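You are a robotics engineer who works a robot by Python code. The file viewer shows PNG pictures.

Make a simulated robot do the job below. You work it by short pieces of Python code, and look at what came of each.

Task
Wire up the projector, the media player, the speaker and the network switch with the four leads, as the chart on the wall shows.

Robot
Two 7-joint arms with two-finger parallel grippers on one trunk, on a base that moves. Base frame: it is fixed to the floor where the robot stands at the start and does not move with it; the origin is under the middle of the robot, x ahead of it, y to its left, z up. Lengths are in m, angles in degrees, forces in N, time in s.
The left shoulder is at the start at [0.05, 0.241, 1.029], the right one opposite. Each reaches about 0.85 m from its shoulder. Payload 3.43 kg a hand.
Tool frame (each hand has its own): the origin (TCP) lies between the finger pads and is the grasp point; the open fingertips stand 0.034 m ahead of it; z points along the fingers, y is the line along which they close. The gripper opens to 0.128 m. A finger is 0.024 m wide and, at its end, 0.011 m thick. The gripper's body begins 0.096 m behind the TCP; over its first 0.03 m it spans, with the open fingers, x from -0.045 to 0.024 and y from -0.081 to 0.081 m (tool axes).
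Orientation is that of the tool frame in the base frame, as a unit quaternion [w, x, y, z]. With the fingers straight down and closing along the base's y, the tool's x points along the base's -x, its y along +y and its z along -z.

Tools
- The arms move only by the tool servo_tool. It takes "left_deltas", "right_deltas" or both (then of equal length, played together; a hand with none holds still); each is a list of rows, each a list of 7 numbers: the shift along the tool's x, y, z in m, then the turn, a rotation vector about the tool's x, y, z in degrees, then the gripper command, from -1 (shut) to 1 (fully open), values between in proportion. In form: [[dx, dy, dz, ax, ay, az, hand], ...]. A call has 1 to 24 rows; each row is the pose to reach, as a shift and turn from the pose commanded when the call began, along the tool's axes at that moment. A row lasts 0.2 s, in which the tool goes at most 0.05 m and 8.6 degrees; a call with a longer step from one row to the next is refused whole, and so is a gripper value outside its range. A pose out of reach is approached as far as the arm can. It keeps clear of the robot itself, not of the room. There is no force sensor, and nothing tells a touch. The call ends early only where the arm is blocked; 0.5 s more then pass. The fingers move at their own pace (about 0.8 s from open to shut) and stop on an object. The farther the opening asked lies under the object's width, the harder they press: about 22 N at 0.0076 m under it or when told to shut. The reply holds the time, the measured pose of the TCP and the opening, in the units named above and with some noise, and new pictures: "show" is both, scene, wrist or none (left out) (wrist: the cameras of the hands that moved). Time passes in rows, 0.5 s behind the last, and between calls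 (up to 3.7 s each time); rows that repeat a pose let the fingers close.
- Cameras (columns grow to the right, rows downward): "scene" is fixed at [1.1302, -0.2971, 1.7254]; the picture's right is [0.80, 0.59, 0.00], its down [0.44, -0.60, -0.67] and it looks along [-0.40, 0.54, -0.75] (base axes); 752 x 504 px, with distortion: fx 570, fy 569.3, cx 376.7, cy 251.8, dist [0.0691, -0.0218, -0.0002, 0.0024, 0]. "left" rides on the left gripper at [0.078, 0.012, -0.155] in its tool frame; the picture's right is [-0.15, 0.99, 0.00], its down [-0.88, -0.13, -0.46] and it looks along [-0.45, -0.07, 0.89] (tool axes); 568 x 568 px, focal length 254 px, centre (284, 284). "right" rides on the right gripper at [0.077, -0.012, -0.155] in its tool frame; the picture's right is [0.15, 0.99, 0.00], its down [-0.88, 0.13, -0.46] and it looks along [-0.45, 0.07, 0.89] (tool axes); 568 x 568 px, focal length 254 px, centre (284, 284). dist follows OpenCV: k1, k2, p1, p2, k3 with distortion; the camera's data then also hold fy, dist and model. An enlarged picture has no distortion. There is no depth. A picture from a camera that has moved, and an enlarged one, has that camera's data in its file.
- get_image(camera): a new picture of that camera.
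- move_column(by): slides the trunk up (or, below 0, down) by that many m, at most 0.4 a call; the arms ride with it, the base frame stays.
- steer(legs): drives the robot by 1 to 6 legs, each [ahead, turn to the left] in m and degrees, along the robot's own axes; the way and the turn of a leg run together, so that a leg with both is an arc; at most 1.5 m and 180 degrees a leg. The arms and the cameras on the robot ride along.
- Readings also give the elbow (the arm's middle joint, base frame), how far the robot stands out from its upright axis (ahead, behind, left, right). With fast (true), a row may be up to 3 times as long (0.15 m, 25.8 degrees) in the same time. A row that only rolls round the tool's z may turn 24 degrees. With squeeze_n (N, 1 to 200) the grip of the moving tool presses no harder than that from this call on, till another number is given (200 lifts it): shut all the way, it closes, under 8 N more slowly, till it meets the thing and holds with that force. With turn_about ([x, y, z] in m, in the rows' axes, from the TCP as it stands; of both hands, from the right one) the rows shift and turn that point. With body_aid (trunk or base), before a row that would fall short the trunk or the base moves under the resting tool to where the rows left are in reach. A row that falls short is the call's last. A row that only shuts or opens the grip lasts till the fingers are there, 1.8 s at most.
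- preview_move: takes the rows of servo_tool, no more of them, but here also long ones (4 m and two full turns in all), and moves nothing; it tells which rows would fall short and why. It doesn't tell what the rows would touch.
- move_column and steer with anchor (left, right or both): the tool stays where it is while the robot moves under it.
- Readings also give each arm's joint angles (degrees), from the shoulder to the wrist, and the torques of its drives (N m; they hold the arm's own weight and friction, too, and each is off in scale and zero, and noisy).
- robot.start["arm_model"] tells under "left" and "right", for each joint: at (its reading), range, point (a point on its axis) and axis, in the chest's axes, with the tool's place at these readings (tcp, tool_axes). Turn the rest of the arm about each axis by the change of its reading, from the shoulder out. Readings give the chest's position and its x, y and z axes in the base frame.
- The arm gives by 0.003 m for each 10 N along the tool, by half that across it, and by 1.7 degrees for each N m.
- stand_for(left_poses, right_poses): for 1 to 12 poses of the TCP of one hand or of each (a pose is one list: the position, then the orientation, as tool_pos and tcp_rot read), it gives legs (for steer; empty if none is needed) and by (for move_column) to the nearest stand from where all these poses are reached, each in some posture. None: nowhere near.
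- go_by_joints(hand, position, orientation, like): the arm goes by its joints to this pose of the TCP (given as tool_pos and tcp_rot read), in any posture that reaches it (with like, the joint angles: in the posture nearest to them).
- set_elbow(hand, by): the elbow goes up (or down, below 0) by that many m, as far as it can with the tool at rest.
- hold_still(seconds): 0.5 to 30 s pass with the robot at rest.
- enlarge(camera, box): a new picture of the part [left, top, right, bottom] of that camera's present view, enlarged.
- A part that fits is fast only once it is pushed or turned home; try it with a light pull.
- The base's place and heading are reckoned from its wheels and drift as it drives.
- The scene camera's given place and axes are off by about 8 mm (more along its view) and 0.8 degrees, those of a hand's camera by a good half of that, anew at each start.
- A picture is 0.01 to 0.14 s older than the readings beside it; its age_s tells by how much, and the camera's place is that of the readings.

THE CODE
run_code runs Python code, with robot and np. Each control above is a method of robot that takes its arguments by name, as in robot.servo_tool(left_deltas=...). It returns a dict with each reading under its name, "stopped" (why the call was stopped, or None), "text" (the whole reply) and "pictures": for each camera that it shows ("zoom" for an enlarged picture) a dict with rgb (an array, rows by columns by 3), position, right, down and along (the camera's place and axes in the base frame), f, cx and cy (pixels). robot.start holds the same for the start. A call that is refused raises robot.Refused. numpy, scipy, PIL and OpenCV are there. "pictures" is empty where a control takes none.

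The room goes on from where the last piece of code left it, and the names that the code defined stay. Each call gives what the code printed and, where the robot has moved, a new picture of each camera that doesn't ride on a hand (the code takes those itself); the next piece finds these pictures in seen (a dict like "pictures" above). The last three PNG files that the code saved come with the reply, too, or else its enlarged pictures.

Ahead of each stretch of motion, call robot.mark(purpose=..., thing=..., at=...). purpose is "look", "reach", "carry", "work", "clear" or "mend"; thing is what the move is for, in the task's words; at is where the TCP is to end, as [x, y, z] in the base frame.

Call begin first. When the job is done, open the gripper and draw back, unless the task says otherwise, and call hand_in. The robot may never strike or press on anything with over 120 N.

Request:
begin()

```text
The code runs in /workdir/runs/start0.
time_s: 0.0
left_tool_pos: [0.4967, 0.238, 0.9728]
left_tcp_rot: [0.0, 0.0, 1.0, 0.0]
left_grip_width: 0.1281
left_joint angles: [112.4, 40.8, -90.6, 84.2, -74.2, 105.5, -134.5]
left_joint torques: [11.27, -0.55, 7.31, -1.27, 0.04, -0.04, 0.14]
left_elbow: [0.2772, 0.4277, 1.1238]
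right_tool_pos: [0.3894, -0.2055, 0.9364]
right_tcp_rot: [0.0, 0.001, 1.0, 0.0]
right_grip_width: 0.1279
right_joint angles: [90.7, 46.0, -62.7, 113.0, -77.9, 115.2, -110.2]
right_joint torques: [10.82, -0.08, 5.24, -0.91, 0.04, 0.08, 0.03]
right_elbow: [0.2775, -0.4503, 1.0388]
trunk travel left (down, up): [-0.2, 0.201]
robot x, y, heading: [0.0005, 0.0006, 0.1]
stands out: [0.543, 0.28, 0.491, 0.521]
chest position: [0.0008, 0.0, 1.0295]
chest axes: [[1.0, 0.0, 0.0], [0.0, 1.0, 0.0], [0.0, 0.0, 1.0]]
at 0 s; pictures: scene
```

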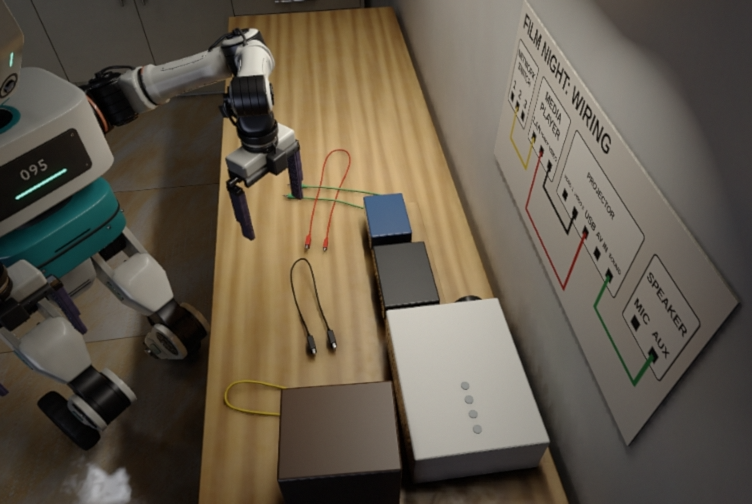

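```python
import numpy as np, cv2, json
from PIL import Image
print(robot.start.keys())
print(robot.start['arm_model'])
L=robot.get_image(camera='left'); R=robot.get_image(camera='right')
print(L['text'])
for n,r in (('left',L),('right',R)):
    p=r['pictures'][n]
    print({k:v for k,v in p.items() if k!='rgb'})
    Image.fromarray(p['rgb']).resize((1136,1136),Image.LANCZOS).save(n+'0.png')
z=robot.enlarge(camera='scene',box=[480,0,752,450])
p=z['pictures']['zoom'];print({k:v for k,v in p.items() if k!='rgb'},p['rgb'].shape)
Image.fromarray(p['rgb']).save('chart.png')
```

```text
dict_keys(['stopped', 'text', 'time_s', 'left_tool_pos', 'left_tcp_rot', 'left_grip_width', 'left_joint angles', 'left_joint torques', 'left_elbow', 'right_tool_pos', 'right_tcp_rot', 'right_grip_width', 'right_joint angles', 'right_joint torques', 'right_elbow', 'trunk travel left (down, up)', 'robot x, y, heading', 'stands out', 'chest position', 'chest axes', 'pictures', 'arm_model'])
{'left': {'at': [112.38, 40.83, -90.58, 84.18, -74.21, 105.51, -134.5], 'range': [[-66.0, 170.0], [-23.0, 147.0], [-147.0, 147.0], [2.0, 144.0], [-164.0, 164.0], [-115.0, 115.0], [-172.0, 172.0]], 'point': [[0.05, 0.1767, 0.0], [0.05, 0.2411, 0.0], [0.1151, 0.302, 0.0268], [0.2791, 0.4287, 0.0941], [0.3567, 0.3774, 0.1251], [0.4946, 0.2373, 0.1797], [0.4946, 0.2373, 0.1247]], 'axis': [[0.0, -1.0, 0.0], [-0.3808, 0.0, 0.9247], [-0.6996, -0.6538, -0.2881], [0.3747, 0.0076, -0.9271], [-0.6762, 0.6864, -0.2677], [0.7123, 0.7018, 0.0001], [-0.0002, 0.0001, 1.0]], 'slides': [False, False, False, False, False, False, False], 'tcp': [0.4947, 0.2373, -0.0563], 'tool_axes': [[-1.0, -0.0013, -0.0002], [-0.0013, 1.0, -0.0001], [0.0002, -0.0001, -1.0]]}, 'right': {'at': [90.65, 46.03, -62.73, 113.0, -77.89, 115.16, -110.2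], 'range': [[-66.0, 170.0], [-23.0, 147.0], [-147.0, 147.0], [2.0, 144.0], [-164.0, 164.0], [-115.0, 115.0], [-172.0, 172.0]], 'point': [[0.05, -0.1768, 0.0], [0.05, -0.2412, 0.0], [0.1146, -0.3081, 0.0007], [0.2779, -0.4519, 0.0118], [0.3257, -0.3788, 0.0564], [0.3895, -0.2056, 0.1432], [0.3894, -0.2056, 0.0882]], 'axis': [[0.0, -1.0, 0.0], [0.0114, 0.0, -0.9999], [0.6942, -0.7197, 0.0079], [-0.3399, -0.3181, 0.885], [0.3128, 0.8492, 0.4254], [-0.9385, 0.3453, 0.0008], [-0.0006, 0.0005, -1.0]], 'slides': [False, False, False, False, False, False, False], 'tcp': [0.3893, -0.2055, -0.0928], 'tool_axes': [[-1.0, 0.0, 0.0006], [0.0, 1.0, 0.0005], [-0.0006, 0.0005, -1.0]]}}
taken
{'position': array([0.4174, 0.2493, 1.1292]), 'right': array([1.456e-01, 9.893e-01, 7.000e-04]), 'down': array([ 0.8811, -0.13  ,  0.4546]), 'along': array([ 0.4499, -0.0655, -0.8906]), 'f': 254.1, 'cx': 284.0, 'cy': 284.0, 'age_s': 0.05}
{'position': array([ 0.313 , -0.2169,  1.0907]), 'right': array([-0.1461,  0.9892,  0.0012]), 'down': array([0.8806, 0.1296, 0.4558]), 'along': array([ 0.4507,  0.0676, -0.8901]), 'f': 254.1, 'cx': 284.0, 'cy': 284.0, 'age_s': 0.03}
{'position': array([ 1.1302, -0.2971,  1.7254]), 'right': array([0.8046, 0.5938, 0.    ]), 'down': array([ 0.4432, -0.6006, -0.6655]), 'along': array([-0.3951,  0.5355, -0.7464]), 'f': 645.3, 'cx': 325.5, 'cy': 281.0, 'age_s': 0.066} (503, 752, 3)
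at 0 s; pictures: left0.png, right0.png, chart.png
```

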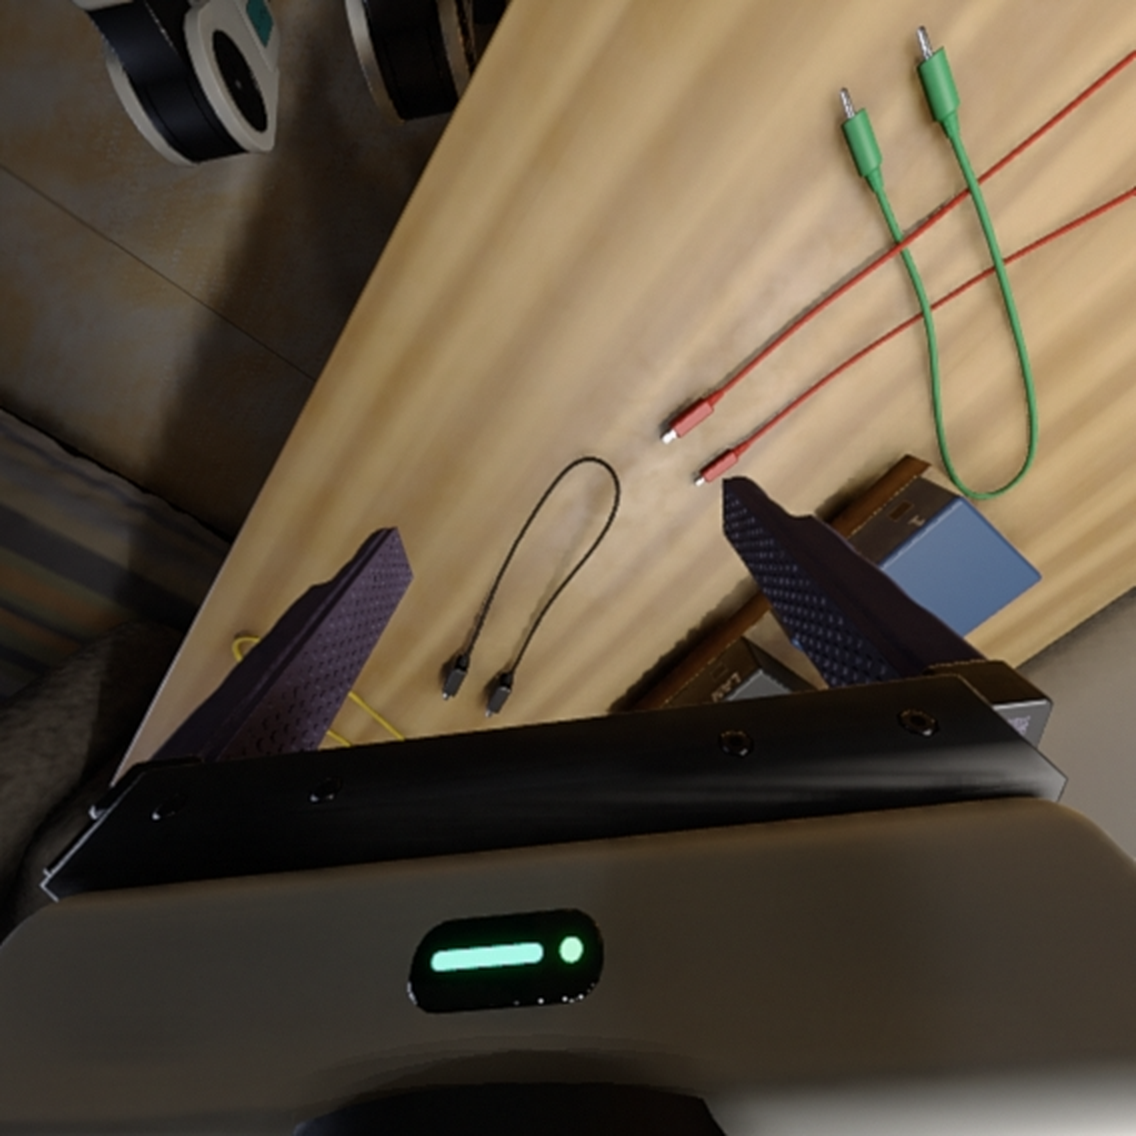

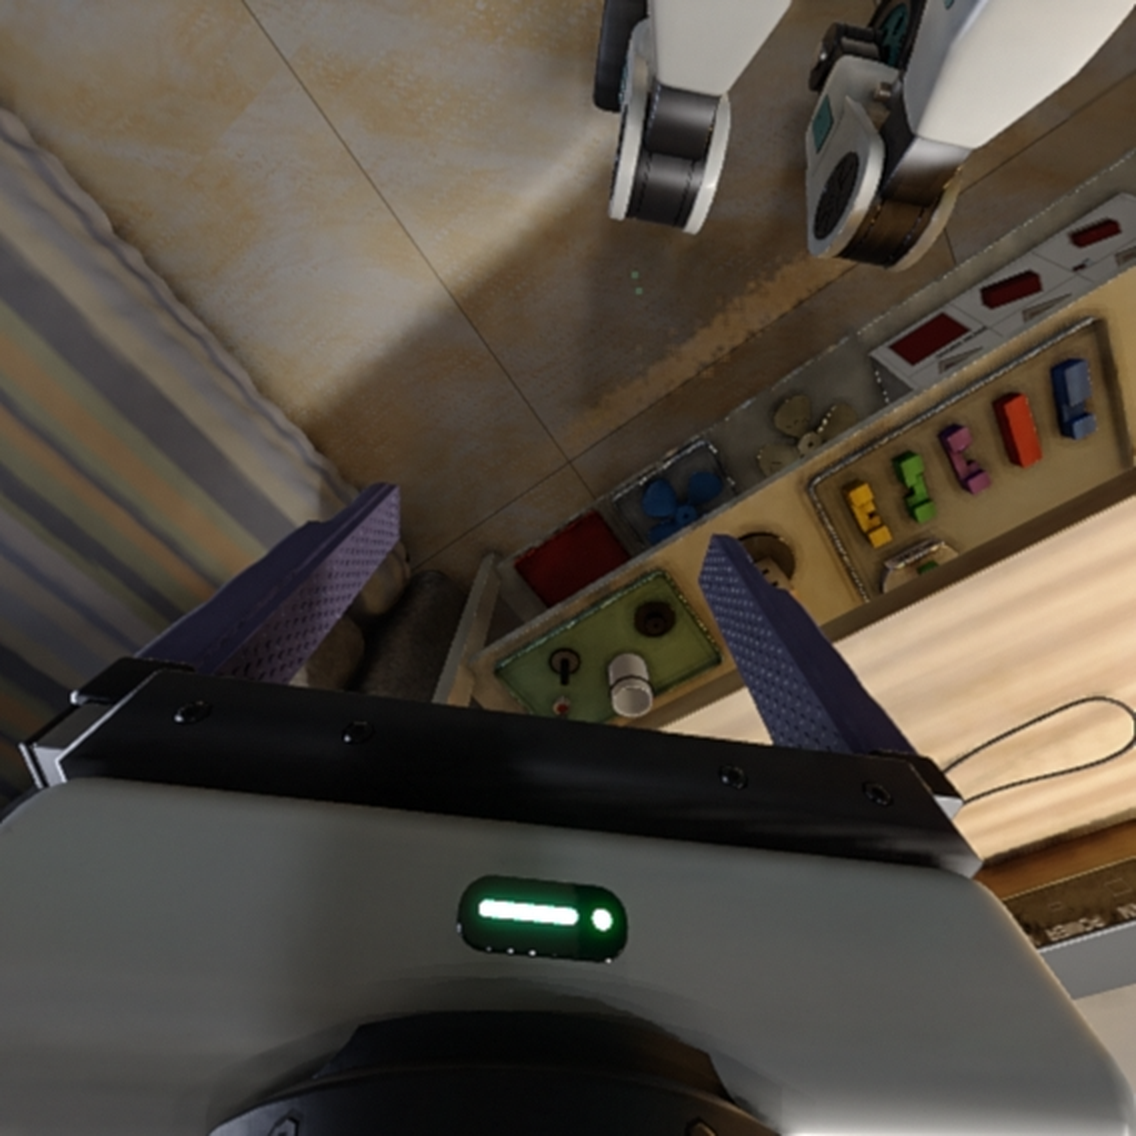

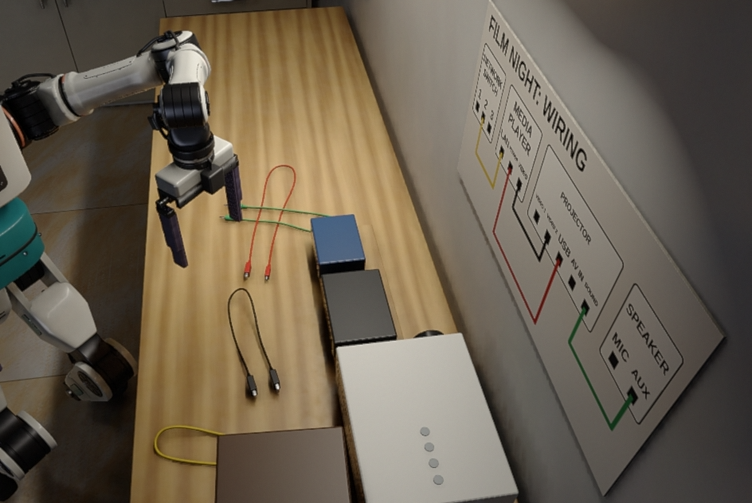

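```python
def zoom(cam,box,name=None):
    z=robot.enlarge(camera=cam,box=[int(b) for b in box]); p=z['pictures']['zoom']
    if name: Image.fromarray(p['rgb']).save(name)
    return p
z1=zoom('scene',[480,40,660,160],'a.png')
z2=zoom('scene',[490,130,670,250],'b.png')
z3=zoom('scene',[530,220,740,400],'c.png')
```

```text
at 0 s; pictures: a.png, b.png, c.png
```

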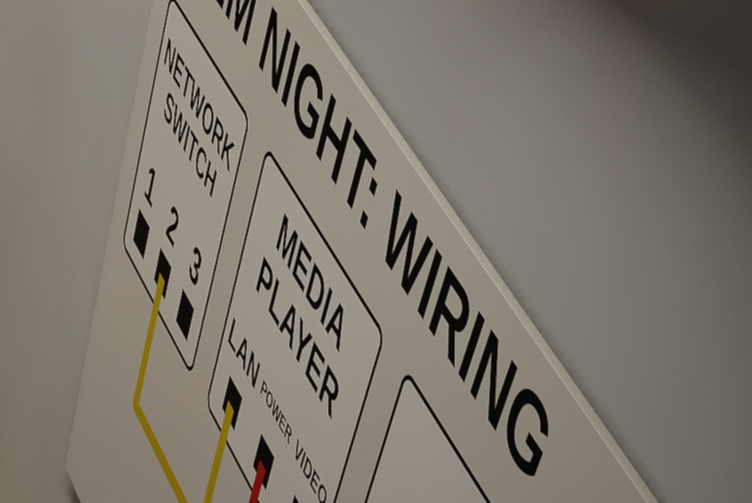

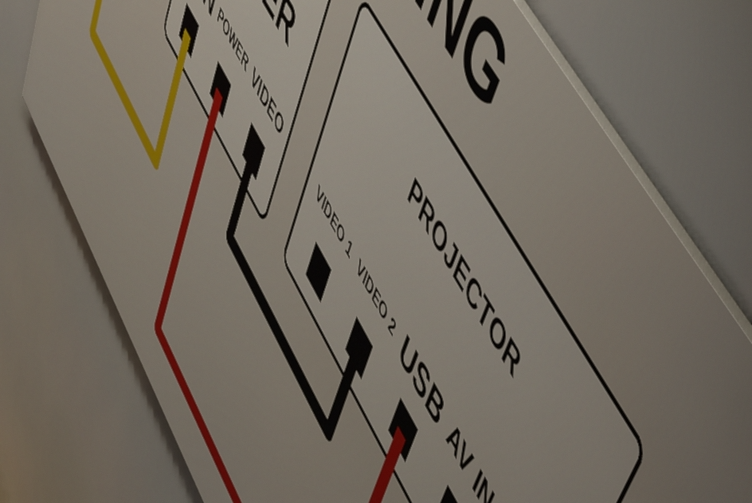

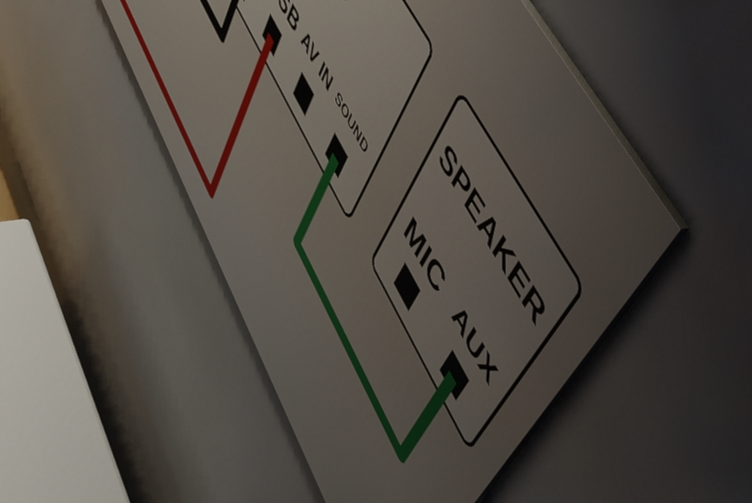

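```python
z1=zoom('scene',[270,140,450,260],'a.png')
z2=zoom('scene',[270,240,450,360],'b.png')
z3=zoom('scene',[200,330,460,504],'c.png')
```

```text
at 0 s; pictures: a.png, b.png, c.png
```

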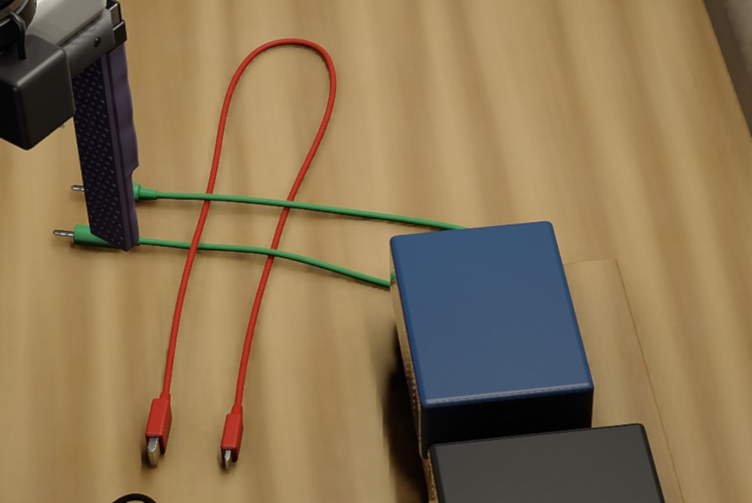

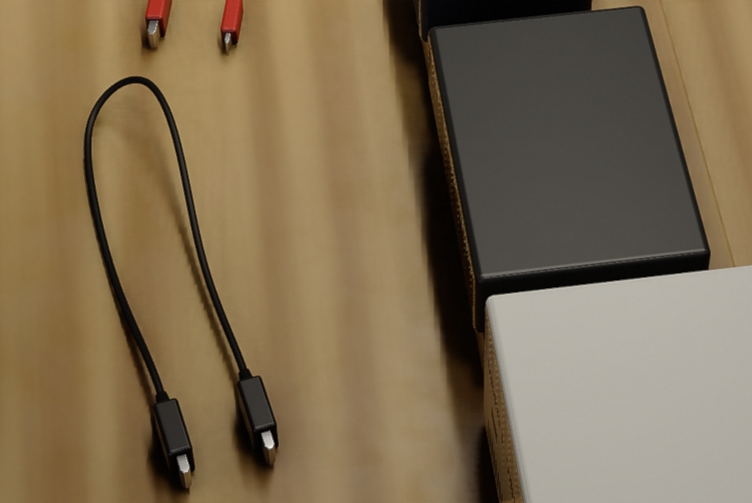

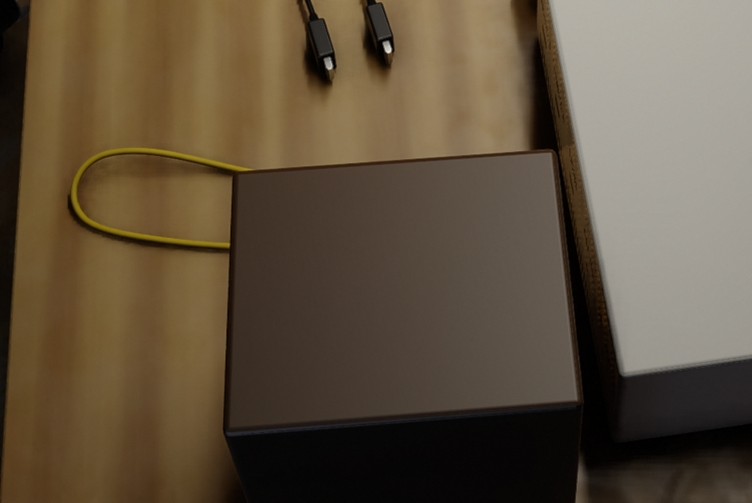

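```python
l1=zoom('left',[300,170,400,270],'a.png')
l2=zoom('left',[190,290,290,390],'b.png')
l3=zoom('left',[400,0,520,120],'c.png')
print({k:v for k,v in l1.items() if k!='rgb'},l1['rgb'].shape)
```

```text
{'position': array([0.4174, 0.2493, 1.1292]), 'right': array([1.456e-01, 9.893e-01, 7.000e-04]), 'down': array([ 0.8811, -0.13  ,  0.4546]), 'along': array([ 0.4499, -0.0655, -0.8906]), 'f': 1443.6, 'cx': -90.9, 'cy': 647.5, 'age_s': 0.05} (568, 568, 3)
at 0 s; pictures: a.png, b.png, c.png
```

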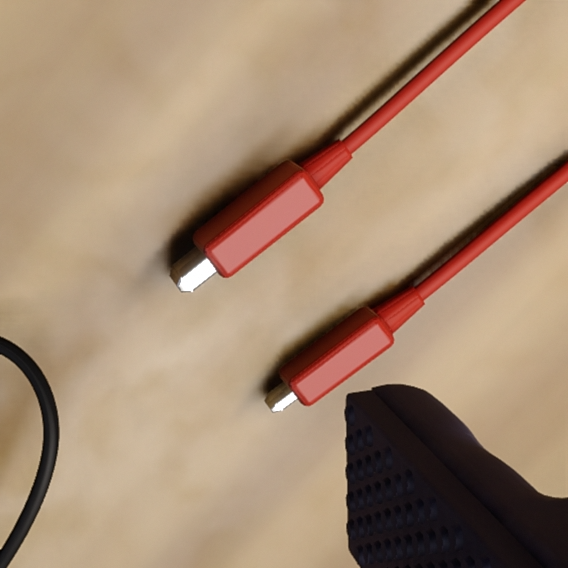

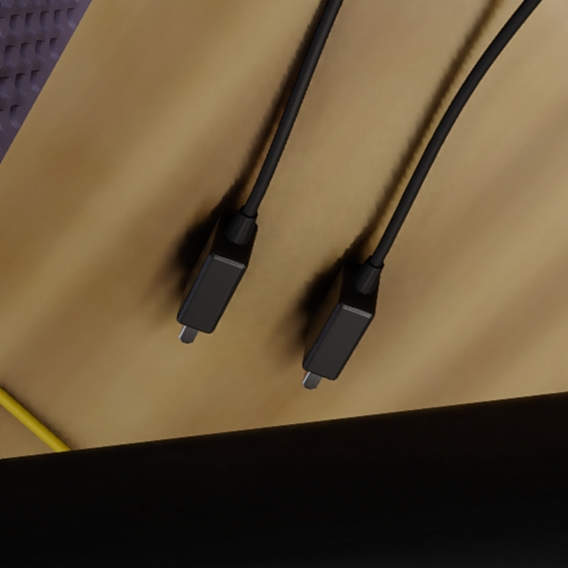

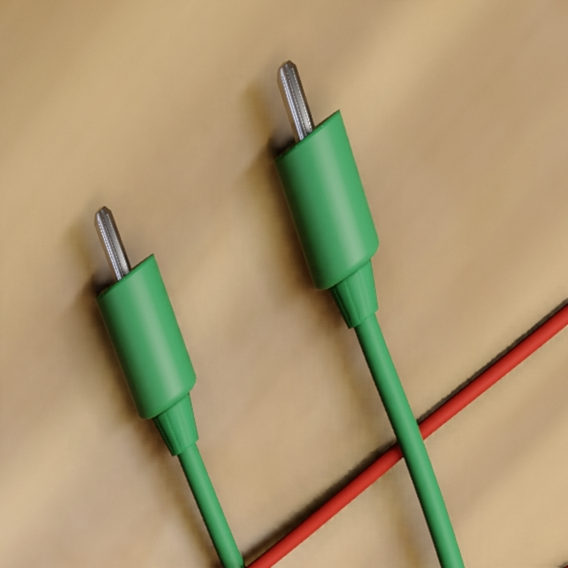

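```python
l4=zoom('left',[400,200,540,340],'a.png')
s4=zoom('scene',[285,225,345,265],'b.png')
s5=zoom('scene',[290,320,350,360],'c.png')
```

```text
at 0 s; pictures: a.png, b.png, c.png
```

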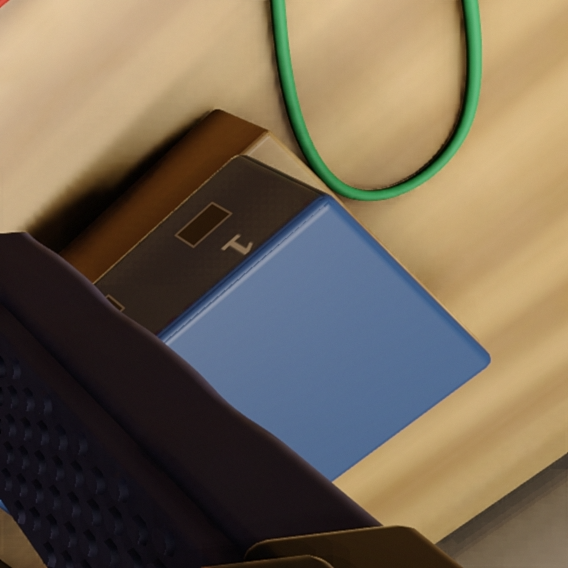

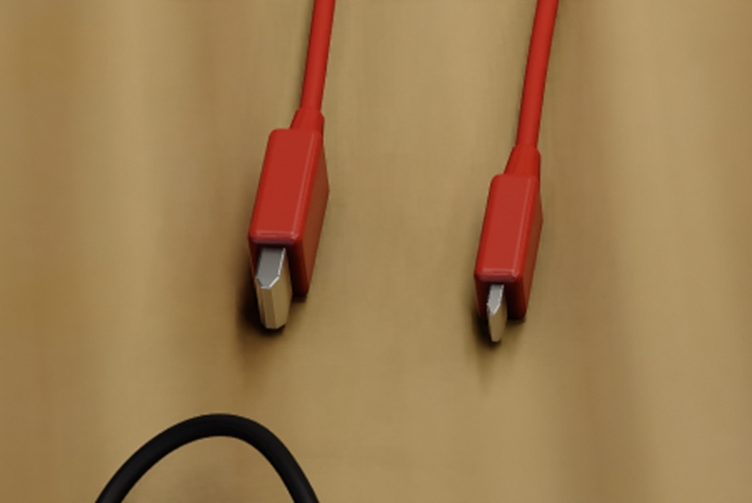

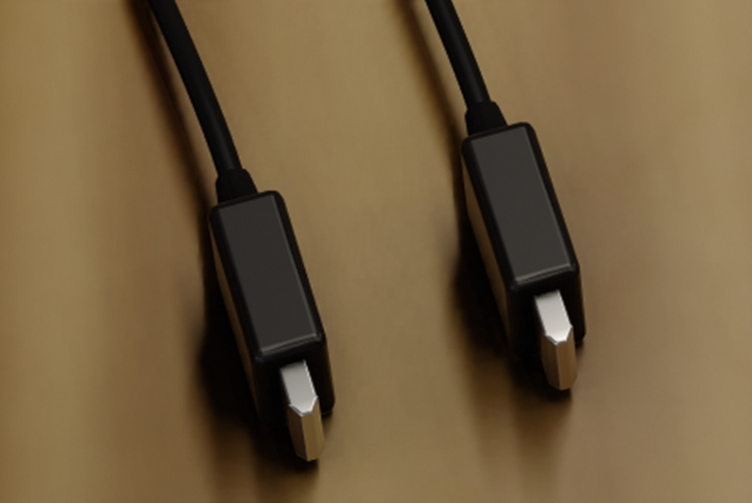

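```python
from scipy.spatial.transform import Rotation as Rot
np.set_printoptions(precision=4,suppress=True,linewidth=150)
def ray(p,u,v):
    if 'dist' in p and p.get('dist') is not None:
        K=np.array([[p['f'],0,p['cx']],[0,p.get('fy',p['f']),p['cy']],[0,0,1.]])
        x,y=cv2.undistortPoints(np.array([[[u,v]]],float),K,np.array(p['dist'],float))[0,0]
    else:
        x=(u-p['cx'])/p['f'];y=(v-p['cy'])/p['f']
    d=x*np.array(p['right'])+y*np.array(p['down'])+np.array(p['along'])
    return np.array(p['position'],float),d/np.linalg.norm(d)
def proj(p,X):
    d=np.array(X)-p['position']
    x,y,z=d@p['right'],d@p['down'],d@p['along']
    if 'dist' in p and p.get('dist') is not None:
        K=np.array([[p['f'],0,p['cx']],[0,p.get('fy',p['f']),p['cy']],[0,0,1.]])
        return cv2.projectPoints(np.array([[x,y,z]],float),np.zeros(3),np.zeros(3),K,np.array(p['dist'],float))[0][0,0]
    return np.array([p['cx']+p['f']*x/z,p['cy']+p['f']*y/z])
def tri(*obs):
    A=np.zeros((3,3));b=np.zeros(3);rs=[]
    for p,u,v in obs:
        o,d=ray(p,u,v);M=np.eye(3)-np.outer(d,d);A+=M;b+=M@o;rs.append((o,M))
    X=np.linalg.solve(A,b)
    return X,[round(float(np.linalg.norm(M@(X-o))),4) for o,M in rs]
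def onz(p,u,v,z):
    o,d=ray(p,u,v);return o+d*(z-o[2])/d[2]
def onplane(p,u,v,P,n):
    o,d=ray(p,u,v);return o+d*((np.array(P)-o)@n)/(d@n)
S0=robot.start['pictures']['scene']; L0=L['pictures']['left']; R0=R['pictures']['right']
print({k:v for k,v in S0.items() if k!='rgb'})
print('redA cable-boot',tri((l1,347,148),(s4,311,108)))
print('redC cable-boot',tri((l1,420,295),(s4,527,147)))
print('redA top front',tri((l1,217,262),(s4,276,236)))
print('redC top front',tri((l1,300,393),(s4,497,273)))
print('blk1 boot',tri((l2,247,213),(s5,231,171)))
print('blk2 boot',tri((l2,374,262),(s5,480,103)))
print('blk1 top front',tri((l2,194,328),(s5,287,352)))
print('blk2 top front',tri((l2,320,375),(s5,543,278)))
print('blue top corners',tri((l4,329,196),(z1,391,238)),tri((l4,490,358),(z1,552,222)))
print('green tip',tri((l3,103,208),(z1,53,232)),tri((l3,287,61),(z1,71,188)))
```

```text
{'position': array([ 1.1302, -0.2971,  1.7254]), 'right': array([0.8046, 0.5938, 0.    ]), 'down': array([ 0.4432, -0.6006, -0.6655]), 'along': array([-0.3951,  0.5355, -0.7464]), 'f': 570.0, 'cx': 376.7, 'cy': 251.8, 'fy': 569.3, 'dist': array([ 0.0691, -0.0218, -0.0002,  0.0024,  0.    ]), 'model': 'radial', 'age_s': 0.066}
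redA cable-boot (array([0.4776, 0.337 , 0.7847]), [0.0045, 0.0045])
redC cable-boot (array([0.5142, 0.354 , 0.7834]), [0.0046, 0.0046])
redA top front (array([0.4974, 0.3056, 0.7903]), [0.0045, 0.0045])
redC top front (array([0.5327, 0.3242, 0.7877]), [0.0046, 0.0046])
blk1 boot (array([0.6554, 0.1272, 0.7879]), [0.0034, 0.0034])
blk2 boot (array([0.6782, 0.1602, 0.7879]), [0.0034, 0.0034])
blk1 top front (array([0.688 , 0.1043, 0.7961]), [0.0038, 0.0038])
blk2 top front (array([0.7108, 0.1375, 0.7966]), [0.0039, 0.0039])
blue top corners (array([0.5436, 0.4527, 0.8511]), [0.0052, 0.0052]) (array([0.6055, 0.5139, 0.8501]), [0.0039, 0.0039])
green tip (array([0.3345, 0.402 , 0.7768]), [0.0058, 0.0058]) (array([0.3167, 0.4371, 0.7777]), [0.0062, 0.0062])
at 0 s; pictures: none, as the robot has not moved
```

```python
def projN(p,X):
    d=X-p['position']
    c=np.stack([d@p['right'],d@p['down'],d@p['along']],-1)
    if p.get('dist') is not None:
        K=np.array([[p['f'],0,p['cx']],[0,p.get('fy',p['f']),p['cy']],[0,0,1.]])
        uv=cv2.projectPoints(c.reshape(-1,3),np.zeros(3),np.zeros(3),K,np.array(p['dist'],float))[0].reshape(c.shape[:-1]+(2,))
    else:
        uv=np.stack([p['cx']+p['f']*c[...,0]/c[...,2],p['cy']+p['f']*c[...,1]/c[...,2]],-1)
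    uv[c[...,2]<=0]=-10
    return uv
def topdown(p,z,x0=0.0,x1=1.2,y0=-0.4,y1=0.8,res=0.00125):
    xs=np.arange(x1,x0,-res);ys=np.arange(y1,y0,-res)
    X=np.stack(np.broadcast_arrays(xs[:,None],ys[None,:],np.array(z)),-1)
    uv=projN(p,X).astype(np.float32)
    im=cv2.remap(p['rgb'],uv[...,0],uv[...,1],cv2.INTER_CUBIC)
    for x in np.arange(np.ceil(x0*10)/10,x1,0.1):
        r=int((x1-x)/res);cv2.line(im,(0,r),(im.shape[1],r),(0,255,255),1);cv2.putText(im,'x%.1f'%x,(2,r-2),0,0.4,(255,255,255),1)
    for y in np.arange(np.ceil(y0*10)/10,y1,0.1):
        c=int((y1-y)/res);cv2.line(im,(c,0),(c,im.shape[0]),(0,255,255),1);cv2.putText(im,'y%.1f'%y,(c+2,12),0,0.4,(255,255,255),1)
    return im
Image.fromarray(topdown(S0,0.775)).save('a.png')
for nm,uv,z in [('tableedge',(229,17),.775),('tableedge',(200,500),.775),('back',(390,7),.775),('back',(565,500),.775),
  ('blueFL',(364,197),.85),('blueFR',(372,237),.85),('playerFL',(374,247),.85),('playerFR',(385,307),.85),('projFL',(386,310),.89),('projFR',(415,461),.89),('projBL',(499,299),.89),('projBR',(549,441),.89),('spk',(281,389),.95),('spk',(393,381),.95),('spk',(278,479),.95),('spk',(401,469),.95)]:
    print(nm,onz(S0,*uv,z))
r1=zoom('right',[440,330,568,500],'b.png')
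l5=zoom('left',[290,280,420,380],'c.png')
```

```text
tableedge [-0.4312  0.9571  0.775 ]
tableedge [ 0.7149 -0.2086  0.775 ]
back [-0.0283  1.3511  0.775 ]
back [1.1806 0.1367 0.775 ]
blueFL [0.5456 0.447  0.85  ]
blueFR [0.634  0.3587 0.85  ]
playerFL [0.6544 0.3384 0.85  ]
playerFR [0.7626 0.2275 0.85  ]
projFL [0.7848 0.1992 0.89  ]
projFR [0.9778 0.0038 0.89  ]
projBL [0.9355 0.3416 0.89  ]
projBR [1.1212 0.1493 0.89  ]
spk [ 0.7678 -0.0471  0.95  ]
spk [0.895 0.063 0.95 ]
spk [ 0.8549 -0.1461  0.95  ]
spk [ 0.9795 -0.0381  0.95  ]
at 0 s; pictures: a.png, b.png, c.png
```

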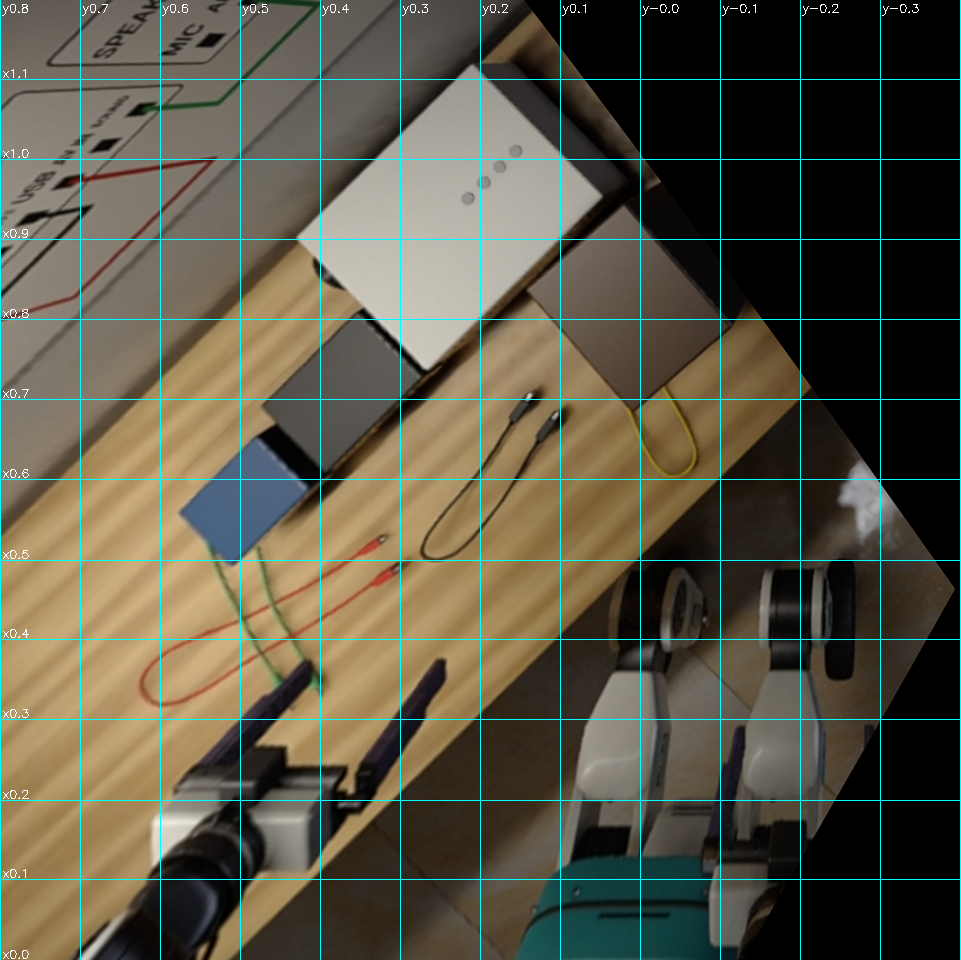

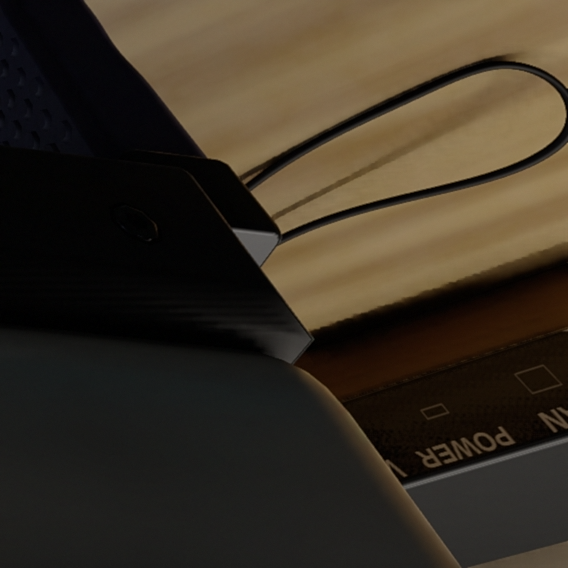

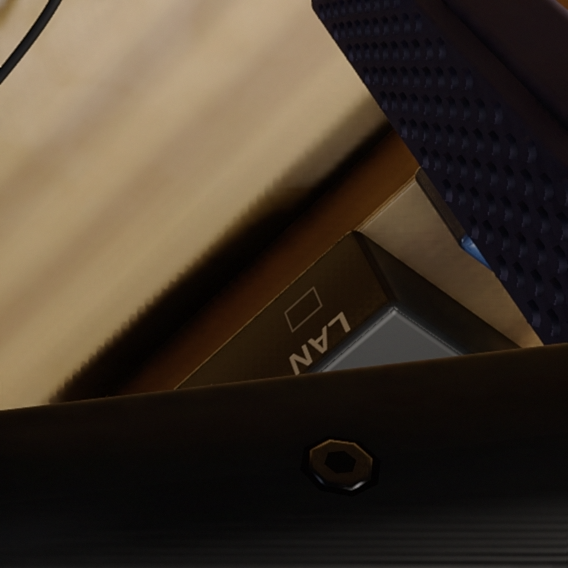

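```python
# table frame: a along the table (to the right as seen from the front), b into the table
ang=np.radians(-45.3)
A=np.array([np.cos(ang),np.sin(ang),0]);B=np.array([-np.sin(ang),np.cos(ang),0]);Z=np.array([0,0,1.])
def T(X): X=np.array(X); return np.array([X@A,X@B,X[2]])
def W(a,b,z): return a*A+b*B+z*Z
def rect(p,O,ex,ey,w,h,res=0.0002,gain=1):
    xs=np.arange(0,w,res);ys=np.arange(0,h,res)
    X=O+xs[None,:,None]*ex+ys[:,None,None]*ey
    uv=projN(p,X).astype(np.float32)
    im=cv2.remap(p['rgb'],uv[...,0],uv[...,1],cv2.INTER_CUBIC)
    return np.clip(im.astype(float)*gain,0,255).astype(np.uint8)
print(T([0.5436,0.4527,0.8511]),T([0.6544,0.3384,0.85]),T([0.7626,0.2275,0.85]),T([0.7848,0.1992,0.89]),T([0.9778,0.0038,.89]))
print('table edge',T([-0.4312,0.9571,0.775]),T([0.7149,-0.2086,0.775]),'back',T([1.1806,0.1367,0.775]))
for x in ([0.7678,-0.0471,.95],[0.895,0.063,.95],[0.8549,-0.1461,.95]): print('spk',T(x))
r2=zoom('right',[500,430,568,498])
i1=rect(r2,W(0.18,0.703,0.88),A,-Z,0.2,0.11,gain=3)
i2=rect(l5,W(0.18,0.703,0.88),A,-Z,0.2,0.11,gain=3)
i3=rect(l4,W(0.03,0.703,0.88),A,-Z,0.2,0.11,gain=2)
Image.fromarray(np.vstack([i1,i2,i3])).save('a.png')
```

```text
[0.0606 0.7048 0.8511] [0.2198 0.7032 0.85  ] [0.3747 0.7021 0.85  ] [0.4104 0.698  0.89  ] [0.6851 0.6977 0.89  ]
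table edge [-0.9836  0.3667  0.775 ] [0.6511 0.3614 0.775 ] back [0.7333 0.9353 0.775 ]
spk [0.5735 0.5126 0.95  ]
spk [0.5848 0.6805 0.95  ]
spk [0.7052 0.5049 0.95  ]
at 0 s; pictures: a.png
```

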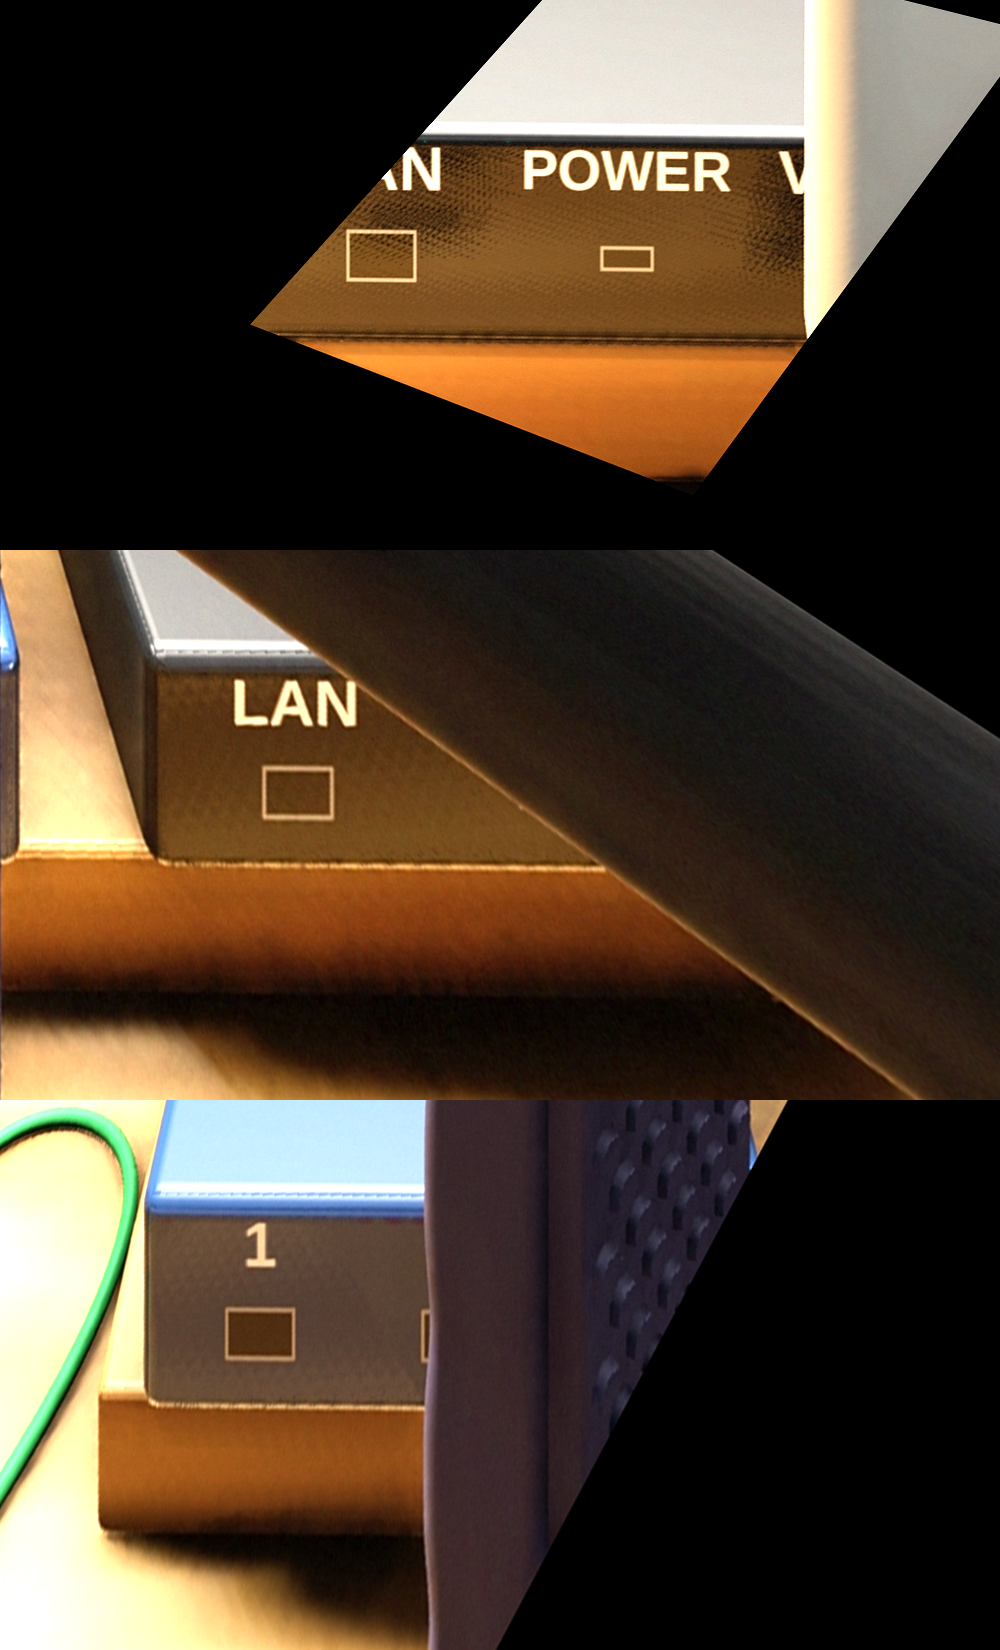

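```python
def topT(p,z,a0,a1,b0,b1,res,step=0.1,gain=1):
    xs=np.arange(a0,a1,res);ys=np.arange(b1,b0,-res)
    X=xs[None,:,None]*A+ys[:,None,None]*B+z*Z
    uv=projN(p,X).astype(np.float32)
    im=cv2.remap(p['rgb'],uv[...,0],uv[...,1],cv2.INTER_CUBIC)
    im=np.clip(im.astype(float)*gain,0,255).astype(np.uint8)
    if step:
      for x in np.arange(np.ceil(a0/step)*step,a1,step):
        c=int((x-a0)/res);cv2.line(im,(c,0),(c,im.shape[0]),(0,200,200),1);cv2.putText(im,'a%.2f'%x,(c+2,12),0,0.4,(255,255,255),1)
      for y in np.arange(np.ceil(b0/step)*step,b1,step):
        r=int((b1-y)/res);cv2.line(im,(0,r),(im.shape[1],r),(0,200,200),1);cv2.putText(im,'b%.2f'%y,(2,r-2),0,0.4,(255,255,255),1)
    return im
Image.fromarray(topT(R0,0.0,-0.4,1.4,-0.8,0.7,0.002,0.2,1.5)).save('a.png')
for uv in [(175,340),(205,325),(65,420),(90,445),(110,395)]: print(uv,onz(S0,*uv,0.08),T(onz(S0,*uv,0.08)))
l6=zoom('left',[430,70,530,170],'b.png')
Image.fromarray(topT(S0,0.778,-0.3,0.8,0.3,0.95,0.001,0.1,1.2)).save('c.png')
```

```text
(175, 340) [-0.0519  0.1575  0.08  ] [-0.1484  0.0739  0.08  ]
(205, 325) [-0.0168  0.2583  0.08  ] [-0.1954  0.1697  0.08  ]
(65, 420) [-0.0939 -0.2224  0.08  ] [ 0.092  -0.2232  0.08  ]
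(90, 445) [ 0.0335 -0.2257  0.08  ] [ 0.184 -0.135  0.08 ]
(110, 395) [-0.0554 -0.094   0.08  ] [ 0.0278 -0.1054  0.08  ]
at 0 s; pictures: a.png, b.png, c.png
```

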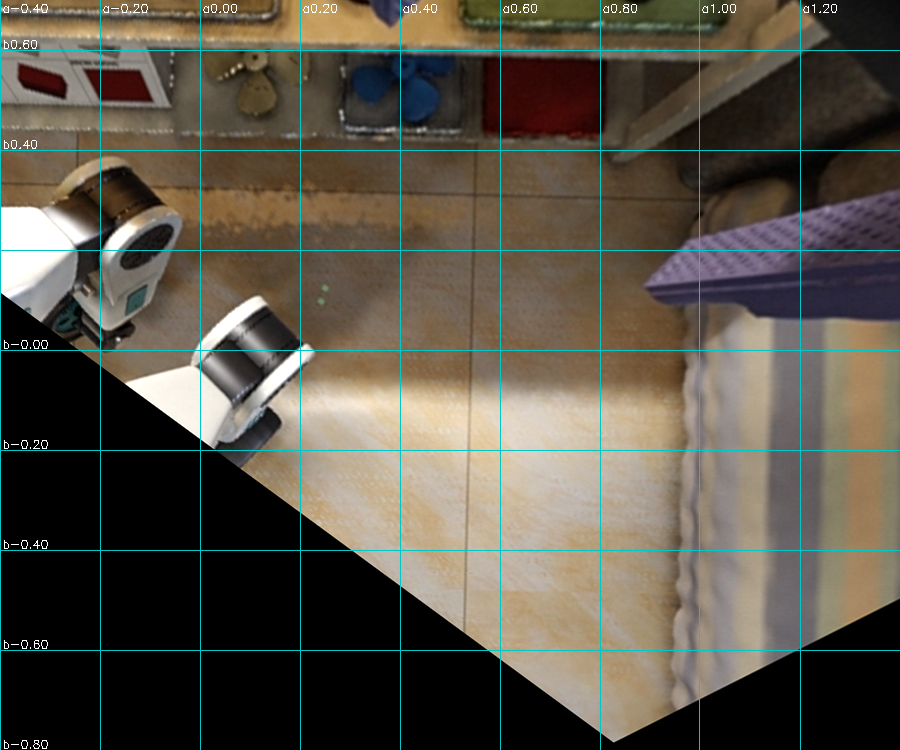

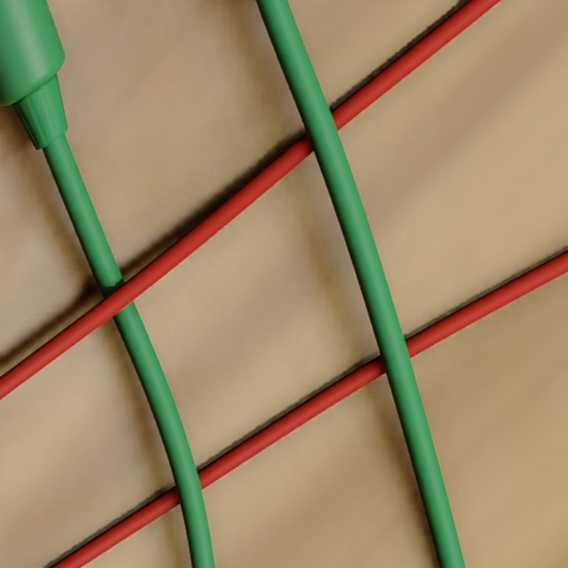

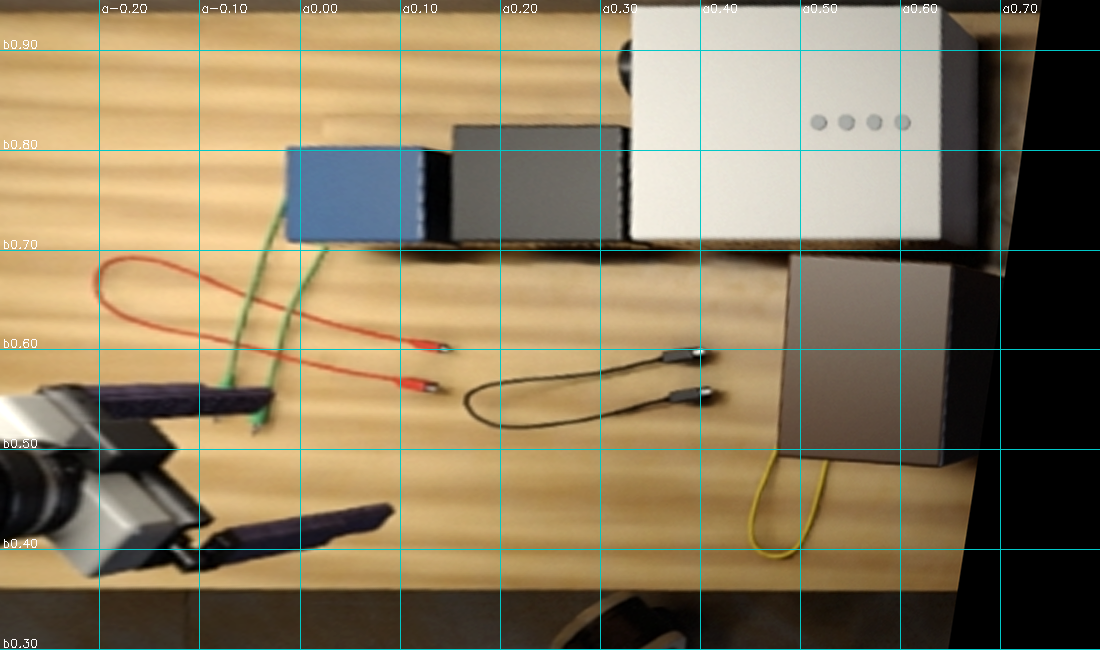

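```python
print('L knee',tri((S0,168,312),(R0,445,118)),tri((S0,168,312),(L0,208,38)))
print('R knee',tri((S0,103,398),(R0,335,82)))
print('shelf', T(onz(R0,250,280,0.08)),T(onz(R0,400,195,0.08)))
from scipy.optimize import least_squares
AM=robot.start['arm_model']
def fk(side,q,allpts=False):
    m=AM[side];Rm=np.eye(3);t=np.zeros(3);pts=[]
    for i in range(7):
        ax=np.array(m['axis'][i]);ax/=np.linalg.norm(ax);p=np.array(m['point'][i])
        pts.append(Rm@p+t)
        Ri=Rot.from_rotvec(ax*np.radians(q[i]-m['at'][i])).as_matrix()
        t=Rm@(p-Ri@p)+t;Rm=Rm@Ri
    P=Rm@np.array(m['tcp'])+t;Rt=Rm@np.array(m['tool_axes']).T
    return (P,Rt,pts) if allpts else (P,Rt)
MT=np.stack([A,B,Z])  # base->table
def toolR(point_deg,pitch,rev=True):
    # table frame; plug points along point_deg; fingers lean forward by pitch; rev: camera on the plug's front side
    f=np.array([np.cos(np.radians(point_deg)),np.sin(np.radians(point_deg)),0]);s,c=np.sin(np.radians(pitch)),np.cos(np.radians(pitch))
    z=f*s-Z*c;x=(f*c+Z*s)*(1 if rev else -1);return np.stack([x,np.cross(z,x),z],1)
def ik(side,P,Rt,q0):
    rg=np.array(AM[side]['range']);mid=rg.mean(1);hw=(rg[:,1]-rg[:,0])/2
    def f(q):
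        p,r=fk(side,q);return np.r_[(p-P)*1000,Rot.from_matrix(r@Rt.T).as_rotvec()*300,((q-mid)/hw)**3*0.3,(q-q0)[:4]*0.003]
    s=least_squares(f,np.clip(q0,rg[:,0]+1,rg[:,1]-1),bounds=(rg[:,0],rg[:,1]))
    return s.x,np.linalg.norm(s.fun[:6])
def check(st,dz,poses,side='left'):
    a0,b0,h=st;Rb=Rot.from_euler('z',h,degrees=True).as_matrix()
    for n,(P,Rt,q7) in poses.items():
        Pc=Rb.T@(np.array(P)-[a0,b0,1.0295+dz]);q0=np.array(AM[side]['at']);q0[6]=q7
        q,e=ik(side,Pc,Rb.T@Rt,q0);el=Rb@fk(side,q,True)[2][3]+[a0,b0,1.0295+dz]
        print('%-8s'%n,np.round(q).astype(int),round(e,1),np.round(el,2))
poses={'red':([0.1,0.58,0.81],toolR(-8,45),0),'black':([0.36,0.58,0.81],toolR(10,45),0),'yel':([0.5,0.56,0.81],toolR(85,45),0),
'sw2':([0.12,0.66,0.855],toolR(90,45),0),'pow':([0.29,0.66,0.855],toolR(90,45),0),'usb':([0.53,0.66,0.855],toolR(90,45),0),'snd':([0.6,0.66,0.855],toolR(90,45),0),
'aux':([0.55,0.56,0.855],toolR(0,45),0),'green':([-0.06,0.55,0.81],toolR(-100,0,False),0),'sndV':([0.57,0.67,0.855],toolR(90,0,False),-130),'auxV':([0.55,0.56,0.855],toolR(0,0,False),130)}
for st,dz in (((0.28,0.0,50),0),((0.28,0.0,50),0.08),((0.33,0.0,60),0.05)):
    print(st,dz);check(st,dz,poses)
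```

```text
L knee (array([0.2124, 0.0659, 0.5523]), [0.0058, 0.0058]) (array([0.1729, 0.1125, 0.4709]), [0.0292, 0.0292])
R knee (array([ 0.1571, -0.1362,  0.3867]), [0.0109, 0.0109])
shelf [0.7893 0.3823 0.08  ] [0.1011 0.4427 0.08  ]
(0.28, 0.0, 50) 0
red      [ 85 109 -97  91 -43  73 -88] 0.0 [-0.16  0.32  1.03]
black    [ 85  84 -95 114 -82  37 -17] 0.0 [-0.08  0.43  1.02]
yel      [  99   27 -111  102 -127   90  116] 0.0 [0.22 0.49 1.07]
sw2      [  89  104  -91  129 -133   71   73] 0.0 [-0.14  0.35  1.03]
pow      [  97   70  -99  120 -134   87   92] 0.0 [-0.01  0.47  1.04]
usb      [ 100   23 -107   77 -124   84   99] 0.0 [0.23 0.48 1.07]
snd      [  96    8 -105   55 -122   81   92] 0.0 [0.31 0.45 1.06]
aux      [ 90  51 -91  94 -83  44 -11] 0.0 [0.09 0.5  1.03]
green    [ 81 119 -83 105 -86  88  16] 0.0 [-0.17  0.27  1.05]
sndV     [  96    1  -96    8  -83   91 -133] 33.0 [0.34 0.42 1.06]
auxV     [ 103   17 -104   53  -74   89  165] 0.0 [0.26 0.47 1.09]
(0.28, 0.0, 50) 0.08
red      [  75  104 -104   86  -32   61 -103] 0.0 [-0.14  0.35  1.12]
black    [ 75  80 -98 109 -85  25 -21] 0.0 [-0.06  0.44  1.09]
yel      [  88   25 -112   98 -137   87  119] 0.0 [0.22 0.49 1.09]
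sw2      [  79  101  -99  126 -148   61   86] 0.0 [-0.13  0.36  1.11]
pow      [  86   68 -102  117 -145   81  100] 0.0 [-0.    0.48  1.1 ]
usb      [  91   22 -108   75 -130   79  103] 0.0 [0.24 0.48 1.11]
snd      [  88    7 -106   52 -128   76   96] 0.0 [0.31 0.44 1.09]
aux      [ 82  50 -94  91 -86  35 -13] 0.0 [0.09 0.5  1.08]
green    [ 77 117 -95 104 -88  73  16] 0.0 [-0.17  0.28  1.13]
sndV     [  89    1  -96    8  -85   84 -133] 30.9 [0.34 0.42 1.1 ]
auxV     [  93   17 -102   55  -81   83  167] 0.0 [0.26 0.47 1.12]
(0.33, 0.0, 60) 0.05
red      [ 78  92 -98  78 -38  71 -99] 0.0 [-0.12  0.32  1.08]
black    [ 79  73 -96 105 -75  33 -31] 0.0 [-0.05  0.4   1.06]
yel      [  92   21 -111  100 -135   85  114] 0.0 [0.21 0.47 1.08]
sw2      [  84   93  -95  121 -140   61   74] 0.0 [-0.12  0.32  1.08]
pow      [  90   62 -101  114 -140   78   92] 0.0 [-0.    0.44  1.08]
usb      [  94   16 -107   75 -128   78   98] 0.0 [0.24 0.46 1.09]
snd      [  91    1 -105   53 -127   75   92] 0.0 [0.31 0.43 1.08]
aux      [ 85  42 -93  88 -79  40 -21] 0.0 [0.1  0.47 1.06]
green    [ 83 105 -91  96 -89  82  11] 0.0 [-0.15  0.27  1.09]
sndV     [  91   -6  -94    8  -87   86 -136] 38.4 [0.35 0.4  1.08]
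auxV     [  96   10 -102   52  -79   86  161] 0.0 [0.27 0.45 1.11]
at 0 s; pictures: none, as the robot has not moved
```

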